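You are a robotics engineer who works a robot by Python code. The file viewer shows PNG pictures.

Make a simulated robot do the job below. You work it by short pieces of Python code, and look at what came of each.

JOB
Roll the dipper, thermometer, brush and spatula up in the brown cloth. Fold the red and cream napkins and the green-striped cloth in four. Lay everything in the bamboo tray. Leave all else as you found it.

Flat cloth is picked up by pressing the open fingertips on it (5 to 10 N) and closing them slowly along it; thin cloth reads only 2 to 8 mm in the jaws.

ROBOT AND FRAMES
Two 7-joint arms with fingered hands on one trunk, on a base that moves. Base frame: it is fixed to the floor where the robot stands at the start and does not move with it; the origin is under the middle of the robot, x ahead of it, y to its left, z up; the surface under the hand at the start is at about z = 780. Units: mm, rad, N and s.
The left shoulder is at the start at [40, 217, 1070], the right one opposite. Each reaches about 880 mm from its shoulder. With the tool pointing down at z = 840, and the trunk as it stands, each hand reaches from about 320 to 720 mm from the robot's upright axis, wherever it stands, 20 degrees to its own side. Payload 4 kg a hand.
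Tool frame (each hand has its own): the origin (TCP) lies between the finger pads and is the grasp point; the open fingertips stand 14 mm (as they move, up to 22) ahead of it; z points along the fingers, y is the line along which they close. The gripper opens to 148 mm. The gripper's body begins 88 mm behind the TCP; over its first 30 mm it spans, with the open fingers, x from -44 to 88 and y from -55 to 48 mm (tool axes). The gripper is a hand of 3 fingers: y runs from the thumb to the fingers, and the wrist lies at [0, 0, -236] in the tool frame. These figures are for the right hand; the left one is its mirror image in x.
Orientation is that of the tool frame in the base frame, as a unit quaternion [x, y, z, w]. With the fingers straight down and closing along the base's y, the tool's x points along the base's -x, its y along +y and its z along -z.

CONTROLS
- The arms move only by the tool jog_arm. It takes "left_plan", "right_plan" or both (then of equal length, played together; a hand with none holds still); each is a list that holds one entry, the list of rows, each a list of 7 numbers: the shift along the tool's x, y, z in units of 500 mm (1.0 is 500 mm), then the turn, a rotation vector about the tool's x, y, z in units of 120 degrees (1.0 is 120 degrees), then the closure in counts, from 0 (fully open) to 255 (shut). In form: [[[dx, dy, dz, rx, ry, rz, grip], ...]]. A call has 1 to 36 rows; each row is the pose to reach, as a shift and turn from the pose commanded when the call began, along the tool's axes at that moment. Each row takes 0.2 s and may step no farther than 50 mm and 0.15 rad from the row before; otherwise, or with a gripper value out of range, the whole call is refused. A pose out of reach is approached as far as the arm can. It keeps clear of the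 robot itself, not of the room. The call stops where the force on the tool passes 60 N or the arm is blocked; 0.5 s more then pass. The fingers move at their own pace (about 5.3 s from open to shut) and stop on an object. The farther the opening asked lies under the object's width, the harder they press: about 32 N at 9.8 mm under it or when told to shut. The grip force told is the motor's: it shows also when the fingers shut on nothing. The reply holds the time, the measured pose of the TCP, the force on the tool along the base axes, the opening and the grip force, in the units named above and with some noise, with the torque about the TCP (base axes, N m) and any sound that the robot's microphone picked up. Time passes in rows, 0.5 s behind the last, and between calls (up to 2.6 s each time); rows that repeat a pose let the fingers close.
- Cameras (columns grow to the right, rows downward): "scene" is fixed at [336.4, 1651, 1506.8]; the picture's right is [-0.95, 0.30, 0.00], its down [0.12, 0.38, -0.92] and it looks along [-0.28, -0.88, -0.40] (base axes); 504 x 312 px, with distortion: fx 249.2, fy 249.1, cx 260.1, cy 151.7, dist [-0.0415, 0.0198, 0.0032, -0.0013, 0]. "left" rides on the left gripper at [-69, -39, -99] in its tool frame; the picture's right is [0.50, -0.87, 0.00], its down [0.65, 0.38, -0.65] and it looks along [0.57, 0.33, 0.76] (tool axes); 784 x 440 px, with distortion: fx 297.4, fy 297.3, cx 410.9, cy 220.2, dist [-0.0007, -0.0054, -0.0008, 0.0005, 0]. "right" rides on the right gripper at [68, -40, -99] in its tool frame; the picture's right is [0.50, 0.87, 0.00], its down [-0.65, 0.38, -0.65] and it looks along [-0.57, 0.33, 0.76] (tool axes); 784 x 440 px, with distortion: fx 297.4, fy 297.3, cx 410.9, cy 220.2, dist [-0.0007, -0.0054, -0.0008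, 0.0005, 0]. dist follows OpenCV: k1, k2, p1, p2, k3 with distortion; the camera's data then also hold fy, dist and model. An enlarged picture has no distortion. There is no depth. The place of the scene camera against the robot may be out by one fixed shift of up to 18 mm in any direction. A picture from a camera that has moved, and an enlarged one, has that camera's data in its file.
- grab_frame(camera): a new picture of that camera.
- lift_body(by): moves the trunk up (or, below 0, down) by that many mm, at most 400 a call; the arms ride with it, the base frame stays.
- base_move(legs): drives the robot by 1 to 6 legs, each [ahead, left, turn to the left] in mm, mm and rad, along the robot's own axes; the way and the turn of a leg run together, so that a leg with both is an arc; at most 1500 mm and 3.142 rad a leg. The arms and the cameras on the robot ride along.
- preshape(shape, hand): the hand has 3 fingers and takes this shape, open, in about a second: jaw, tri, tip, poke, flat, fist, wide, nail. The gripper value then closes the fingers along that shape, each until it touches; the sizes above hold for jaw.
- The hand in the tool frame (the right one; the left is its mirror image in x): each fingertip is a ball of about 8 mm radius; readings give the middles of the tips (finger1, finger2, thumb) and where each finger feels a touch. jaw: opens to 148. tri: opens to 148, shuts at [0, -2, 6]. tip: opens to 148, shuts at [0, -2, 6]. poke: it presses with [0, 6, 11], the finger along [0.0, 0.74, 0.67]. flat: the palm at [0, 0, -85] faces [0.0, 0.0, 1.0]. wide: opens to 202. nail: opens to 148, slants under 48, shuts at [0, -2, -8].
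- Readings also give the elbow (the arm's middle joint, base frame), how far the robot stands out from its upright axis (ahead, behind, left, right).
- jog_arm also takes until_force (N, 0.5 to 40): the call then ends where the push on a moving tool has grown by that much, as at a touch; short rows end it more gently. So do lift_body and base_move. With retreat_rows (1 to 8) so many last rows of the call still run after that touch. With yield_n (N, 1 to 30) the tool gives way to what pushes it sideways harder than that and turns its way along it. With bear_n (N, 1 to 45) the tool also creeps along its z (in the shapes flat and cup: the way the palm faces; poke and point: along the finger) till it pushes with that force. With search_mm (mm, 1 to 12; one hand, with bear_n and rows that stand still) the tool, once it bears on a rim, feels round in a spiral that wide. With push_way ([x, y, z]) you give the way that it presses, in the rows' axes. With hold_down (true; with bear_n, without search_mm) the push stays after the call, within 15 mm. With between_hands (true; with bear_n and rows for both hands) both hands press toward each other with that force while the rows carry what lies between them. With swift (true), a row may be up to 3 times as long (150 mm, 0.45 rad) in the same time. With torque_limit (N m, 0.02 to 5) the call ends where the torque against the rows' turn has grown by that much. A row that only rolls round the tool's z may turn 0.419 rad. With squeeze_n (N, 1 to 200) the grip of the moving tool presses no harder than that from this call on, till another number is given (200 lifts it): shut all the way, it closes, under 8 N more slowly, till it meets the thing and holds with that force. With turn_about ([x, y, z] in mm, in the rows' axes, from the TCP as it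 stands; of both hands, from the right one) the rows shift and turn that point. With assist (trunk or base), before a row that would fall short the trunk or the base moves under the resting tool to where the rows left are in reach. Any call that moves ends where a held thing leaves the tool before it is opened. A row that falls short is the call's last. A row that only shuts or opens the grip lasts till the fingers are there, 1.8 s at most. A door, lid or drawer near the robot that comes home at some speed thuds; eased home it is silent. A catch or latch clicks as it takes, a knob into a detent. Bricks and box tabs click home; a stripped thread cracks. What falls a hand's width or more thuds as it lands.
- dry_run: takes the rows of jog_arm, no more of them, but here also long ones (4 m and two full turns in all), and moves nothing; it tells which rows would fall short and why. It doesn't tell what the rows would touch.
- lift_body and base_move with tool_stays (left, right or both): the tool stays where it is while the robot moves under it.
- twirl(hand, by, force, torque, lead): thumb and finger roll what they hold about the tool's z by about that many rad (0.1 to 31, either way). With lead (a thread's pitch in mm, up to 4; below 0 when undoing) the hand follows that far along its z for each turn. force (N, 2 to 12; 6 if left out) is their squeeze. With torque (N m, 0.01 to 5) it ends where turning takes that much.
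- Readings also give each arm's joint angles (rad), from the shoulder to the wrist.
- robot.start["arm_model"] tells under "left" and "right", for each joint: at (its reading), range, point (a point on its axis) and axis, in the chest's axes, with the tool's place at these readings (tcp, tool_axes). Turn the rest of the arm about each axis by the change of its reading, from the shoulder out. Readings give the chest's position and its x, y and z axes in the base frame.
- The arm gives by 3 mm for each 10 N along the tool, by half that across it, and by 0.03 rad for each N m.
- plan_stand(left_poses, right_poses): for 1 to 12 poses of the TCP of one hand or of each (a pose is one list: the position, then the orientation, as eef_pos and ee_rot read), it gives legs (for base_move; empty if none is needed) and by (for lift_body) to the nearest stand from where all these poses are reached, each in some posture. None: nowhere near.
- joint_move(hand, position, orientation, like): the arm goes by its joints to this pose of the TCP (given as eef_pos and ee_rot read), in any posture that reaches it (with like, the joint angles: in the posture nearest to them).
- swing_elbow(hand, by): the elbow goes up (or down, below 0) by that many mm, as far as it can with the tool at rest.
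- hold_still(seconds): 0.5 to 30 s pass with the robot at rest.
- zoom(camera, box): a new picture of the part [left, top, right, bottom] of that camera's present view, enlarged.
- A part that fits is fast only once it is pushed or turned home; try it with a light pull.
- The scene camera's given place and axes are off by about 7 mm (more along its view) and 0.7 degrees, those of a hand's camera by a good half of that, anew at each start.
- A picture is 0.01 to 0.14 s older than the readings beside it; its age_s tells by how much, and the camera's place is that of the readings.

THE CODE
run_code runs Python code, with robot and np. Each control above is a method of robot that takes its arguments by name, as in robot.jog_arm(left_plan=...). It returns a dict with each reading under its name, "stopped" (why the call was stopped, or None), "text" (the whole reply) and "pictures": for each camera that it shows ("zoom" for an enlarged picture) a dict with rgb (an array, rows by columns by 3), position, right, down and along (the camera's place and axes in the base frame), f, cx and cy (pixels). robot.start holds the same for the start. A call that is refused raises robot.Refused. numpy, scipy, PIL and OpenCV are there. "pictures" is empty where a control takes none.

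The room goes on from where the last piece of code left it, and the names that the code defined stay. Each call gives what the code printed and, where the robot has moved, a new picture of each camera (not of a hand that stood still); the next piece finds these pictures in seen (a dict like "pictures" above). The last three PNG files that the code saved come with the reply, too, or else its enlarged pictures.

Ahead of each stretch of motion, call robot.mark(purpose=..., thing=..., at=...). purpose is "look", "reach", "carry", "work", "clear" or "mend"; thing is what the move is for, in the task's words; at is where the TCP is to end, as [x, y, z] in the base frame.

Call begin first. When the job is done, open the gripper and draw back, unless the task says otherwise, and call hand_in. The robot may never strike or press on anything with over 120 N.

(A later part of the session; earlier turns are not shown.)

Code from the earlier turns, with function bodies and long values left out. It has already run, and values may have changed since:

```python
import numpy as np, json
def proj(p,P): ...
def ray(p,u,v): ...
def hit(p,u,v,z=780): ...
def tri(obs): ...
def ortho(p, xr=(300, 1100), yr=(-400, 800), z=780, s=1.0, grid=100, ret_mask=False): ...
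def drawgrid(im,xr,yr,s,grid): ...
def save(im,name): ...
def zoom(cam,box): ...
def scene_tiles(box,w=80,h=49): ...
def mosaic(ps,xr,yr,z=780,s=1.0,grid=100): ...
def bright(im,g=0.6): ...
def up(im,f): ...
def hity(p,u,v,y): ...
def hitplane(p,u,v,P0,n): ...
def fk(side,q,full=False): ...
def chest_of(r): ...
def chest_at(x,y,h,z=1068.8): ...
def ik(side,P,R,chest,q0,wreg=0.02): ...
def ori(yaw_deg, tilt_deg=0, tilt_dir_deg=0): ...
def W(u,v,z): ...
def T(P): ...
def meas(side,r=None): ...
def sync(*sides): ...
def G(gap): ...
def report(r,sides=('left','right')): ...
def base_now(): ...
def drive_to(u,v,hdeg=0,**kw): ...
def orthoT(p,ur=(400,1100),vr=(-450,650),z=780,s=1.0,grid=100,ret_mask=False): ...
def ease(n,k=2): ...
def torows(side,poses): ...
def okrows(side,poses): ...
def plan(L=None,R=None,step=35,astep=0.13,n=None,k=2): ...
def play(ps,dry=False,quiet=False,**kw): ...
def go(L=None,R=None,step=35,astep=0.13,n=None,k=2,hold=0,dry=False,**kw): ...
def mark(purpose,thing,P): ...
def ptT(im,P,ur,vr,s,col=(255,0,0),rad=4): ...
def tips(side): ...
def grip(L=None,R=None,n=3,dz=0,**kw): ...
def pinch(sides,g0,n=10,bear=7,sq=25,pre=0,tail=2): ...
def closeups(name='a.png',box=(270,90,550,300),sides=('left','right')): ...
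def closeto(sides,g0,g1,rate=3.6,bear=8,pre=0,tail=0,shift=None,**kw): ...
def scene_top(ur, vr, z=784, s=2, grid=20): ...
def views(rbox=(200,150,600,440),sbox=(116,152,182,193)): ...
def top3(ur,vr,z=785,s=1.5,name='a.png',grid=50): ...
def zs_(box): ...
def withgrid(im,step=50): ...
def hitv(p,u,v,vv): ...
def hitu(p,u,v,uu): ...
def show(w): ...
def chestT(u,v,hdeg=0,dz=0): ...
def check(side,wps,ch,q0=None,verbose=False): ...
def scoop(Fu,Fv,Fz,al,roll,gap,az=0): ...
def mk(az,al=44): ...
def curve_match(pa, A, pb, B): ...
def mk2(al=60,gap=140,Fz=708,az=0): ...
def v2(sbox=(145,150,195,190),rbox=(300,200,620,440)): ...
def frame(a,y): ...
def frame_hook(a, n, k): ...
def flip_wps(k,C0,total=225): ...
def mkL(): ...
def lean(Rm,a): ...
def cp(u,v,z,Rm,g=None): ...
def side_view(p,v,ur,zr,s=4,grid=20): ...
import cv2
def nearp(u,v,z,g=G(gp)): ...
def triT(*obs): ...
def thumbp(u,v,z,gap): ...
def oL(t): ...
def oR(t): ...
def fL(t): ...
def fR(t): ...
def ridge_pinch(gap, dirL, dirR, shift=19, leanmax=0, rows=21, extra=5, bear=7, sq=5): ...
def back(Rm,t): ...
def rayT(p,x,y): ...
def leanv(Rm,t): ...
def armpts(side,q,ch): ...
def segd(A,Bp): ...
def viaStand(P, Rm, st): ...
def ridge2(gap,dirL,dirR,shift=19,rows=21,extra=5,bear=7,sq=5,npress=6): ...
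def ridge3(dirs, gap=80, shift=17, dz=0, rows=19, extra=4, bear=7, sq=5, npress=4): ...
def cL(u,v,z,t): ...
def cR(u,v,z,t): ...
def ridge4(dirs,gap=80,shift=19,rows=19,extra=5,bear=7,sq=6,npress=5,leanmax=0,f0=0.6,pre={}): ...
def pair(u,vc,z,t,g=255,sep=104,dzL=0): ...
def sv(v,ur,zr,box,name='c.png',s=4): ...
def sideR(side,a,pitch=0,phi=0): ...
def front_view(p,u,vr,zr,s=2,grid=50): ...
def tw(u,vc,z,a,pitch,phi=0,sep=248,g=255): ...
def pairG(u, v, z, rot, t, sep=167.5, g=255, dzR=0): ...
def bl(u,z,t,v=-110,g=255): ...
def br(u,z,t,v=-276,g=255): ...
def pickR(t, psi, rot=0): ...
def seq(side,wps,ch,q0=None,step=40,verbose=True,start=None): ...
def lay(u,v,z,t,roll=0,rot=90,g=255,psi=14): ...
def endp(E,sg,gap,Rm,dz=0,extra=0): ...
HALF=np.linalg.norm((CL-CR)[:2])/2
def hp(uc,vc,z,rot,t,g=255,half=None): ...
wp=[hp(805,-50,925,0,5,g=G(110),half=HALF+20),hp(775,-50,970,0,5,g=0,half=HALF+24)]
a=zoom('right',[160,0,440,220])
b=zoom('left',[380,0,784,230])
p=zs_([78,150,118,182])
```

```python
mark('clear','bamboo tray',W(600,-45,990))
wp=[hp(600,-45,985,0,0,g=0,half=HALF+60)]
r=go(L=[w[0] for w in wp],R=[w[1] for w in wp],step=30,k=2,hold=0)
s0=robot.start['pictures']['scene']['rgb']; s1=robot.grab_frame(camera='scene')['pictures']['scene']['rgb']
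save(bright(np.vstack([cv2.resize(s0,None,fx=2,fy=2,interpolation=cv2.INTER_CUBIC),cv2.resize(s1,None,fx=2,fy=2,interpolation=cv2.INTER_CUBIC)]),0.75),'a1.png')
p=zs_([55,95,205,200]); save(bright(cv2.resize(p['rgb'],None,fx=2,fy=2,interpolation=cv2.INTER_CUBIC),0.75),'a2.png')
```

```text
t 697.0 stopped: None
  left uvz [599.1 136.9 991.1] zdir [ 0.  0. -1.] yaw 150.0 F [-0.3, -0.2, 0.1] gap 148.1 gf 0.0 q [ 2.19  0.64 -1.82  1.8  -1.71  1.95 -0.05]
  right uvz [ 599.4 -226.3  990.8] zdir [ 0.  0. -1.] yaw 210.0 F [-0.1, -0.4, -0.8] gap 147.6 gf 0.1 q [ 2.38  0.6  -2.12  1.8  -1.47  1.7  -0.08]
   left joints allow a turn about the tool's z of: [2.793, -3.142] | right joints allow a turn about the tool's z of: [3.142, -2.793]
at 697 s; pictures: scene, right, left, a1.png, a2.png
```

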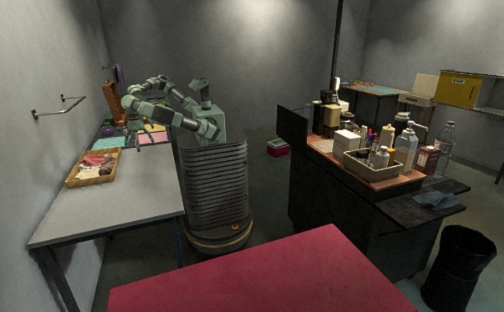

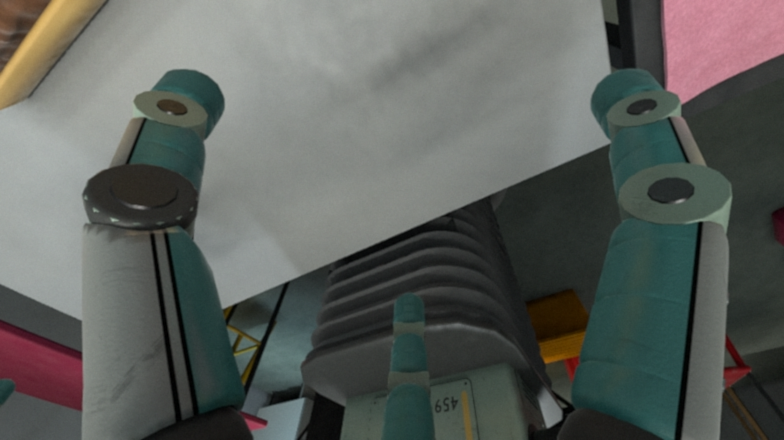

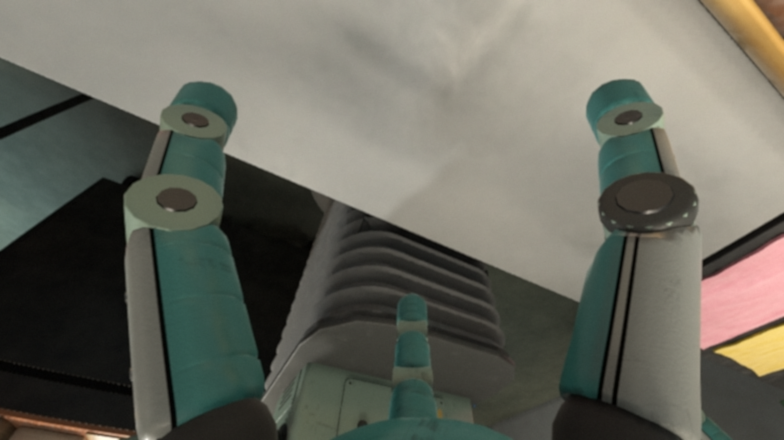

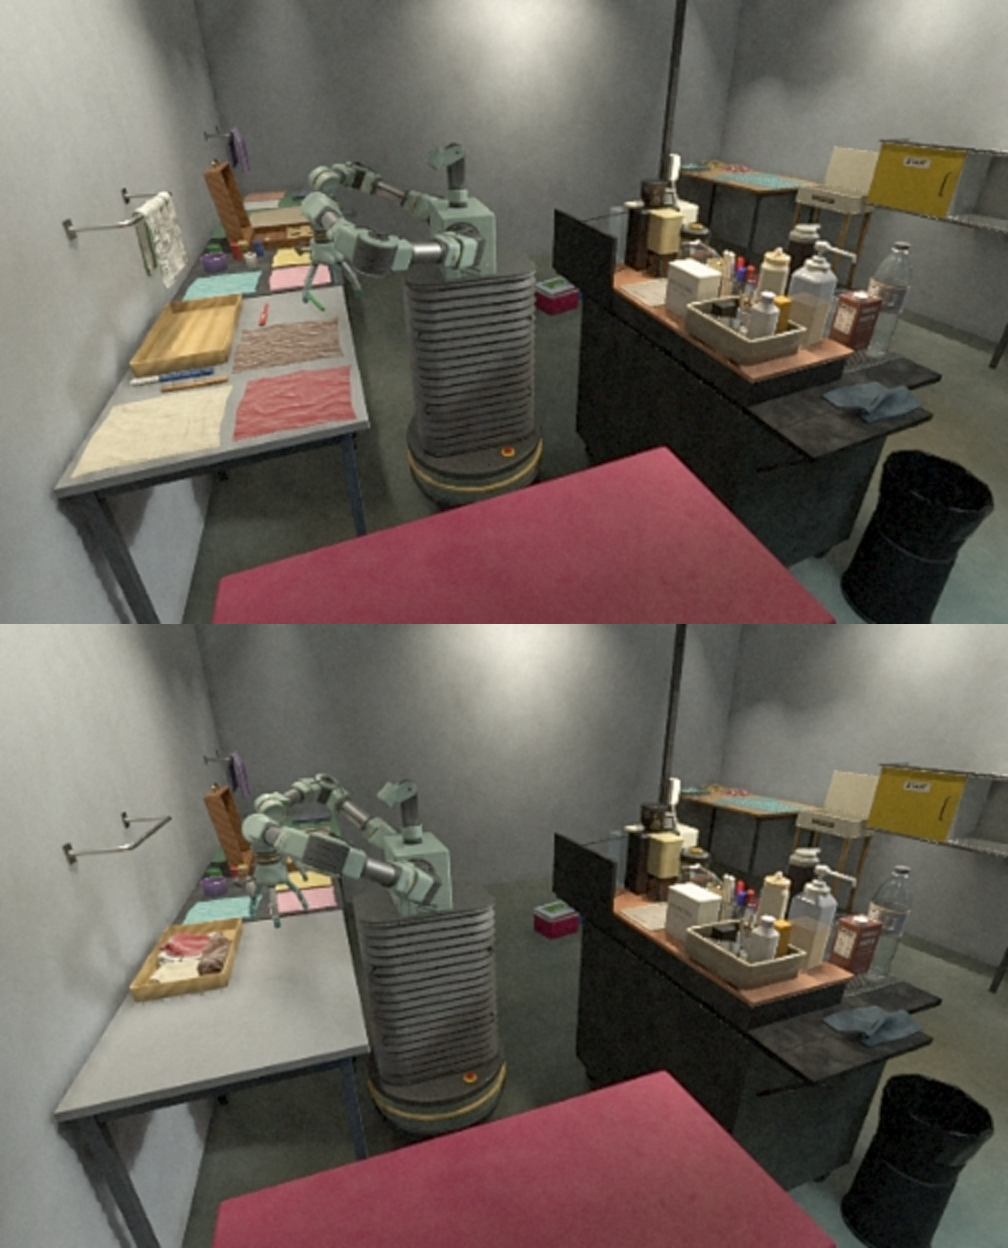

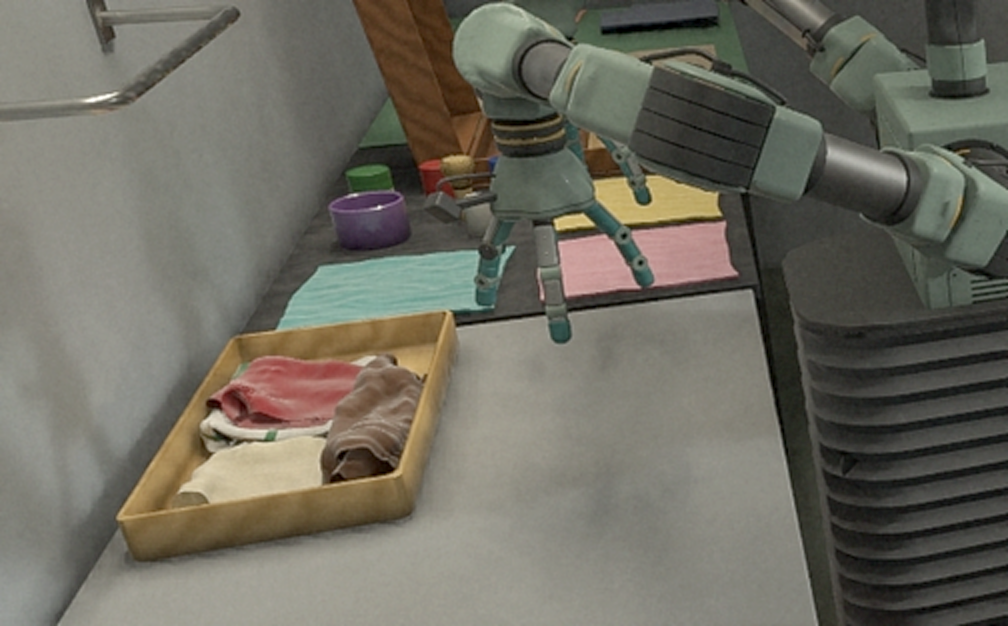

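Request:
hand_in()

```text
Handed in.
```

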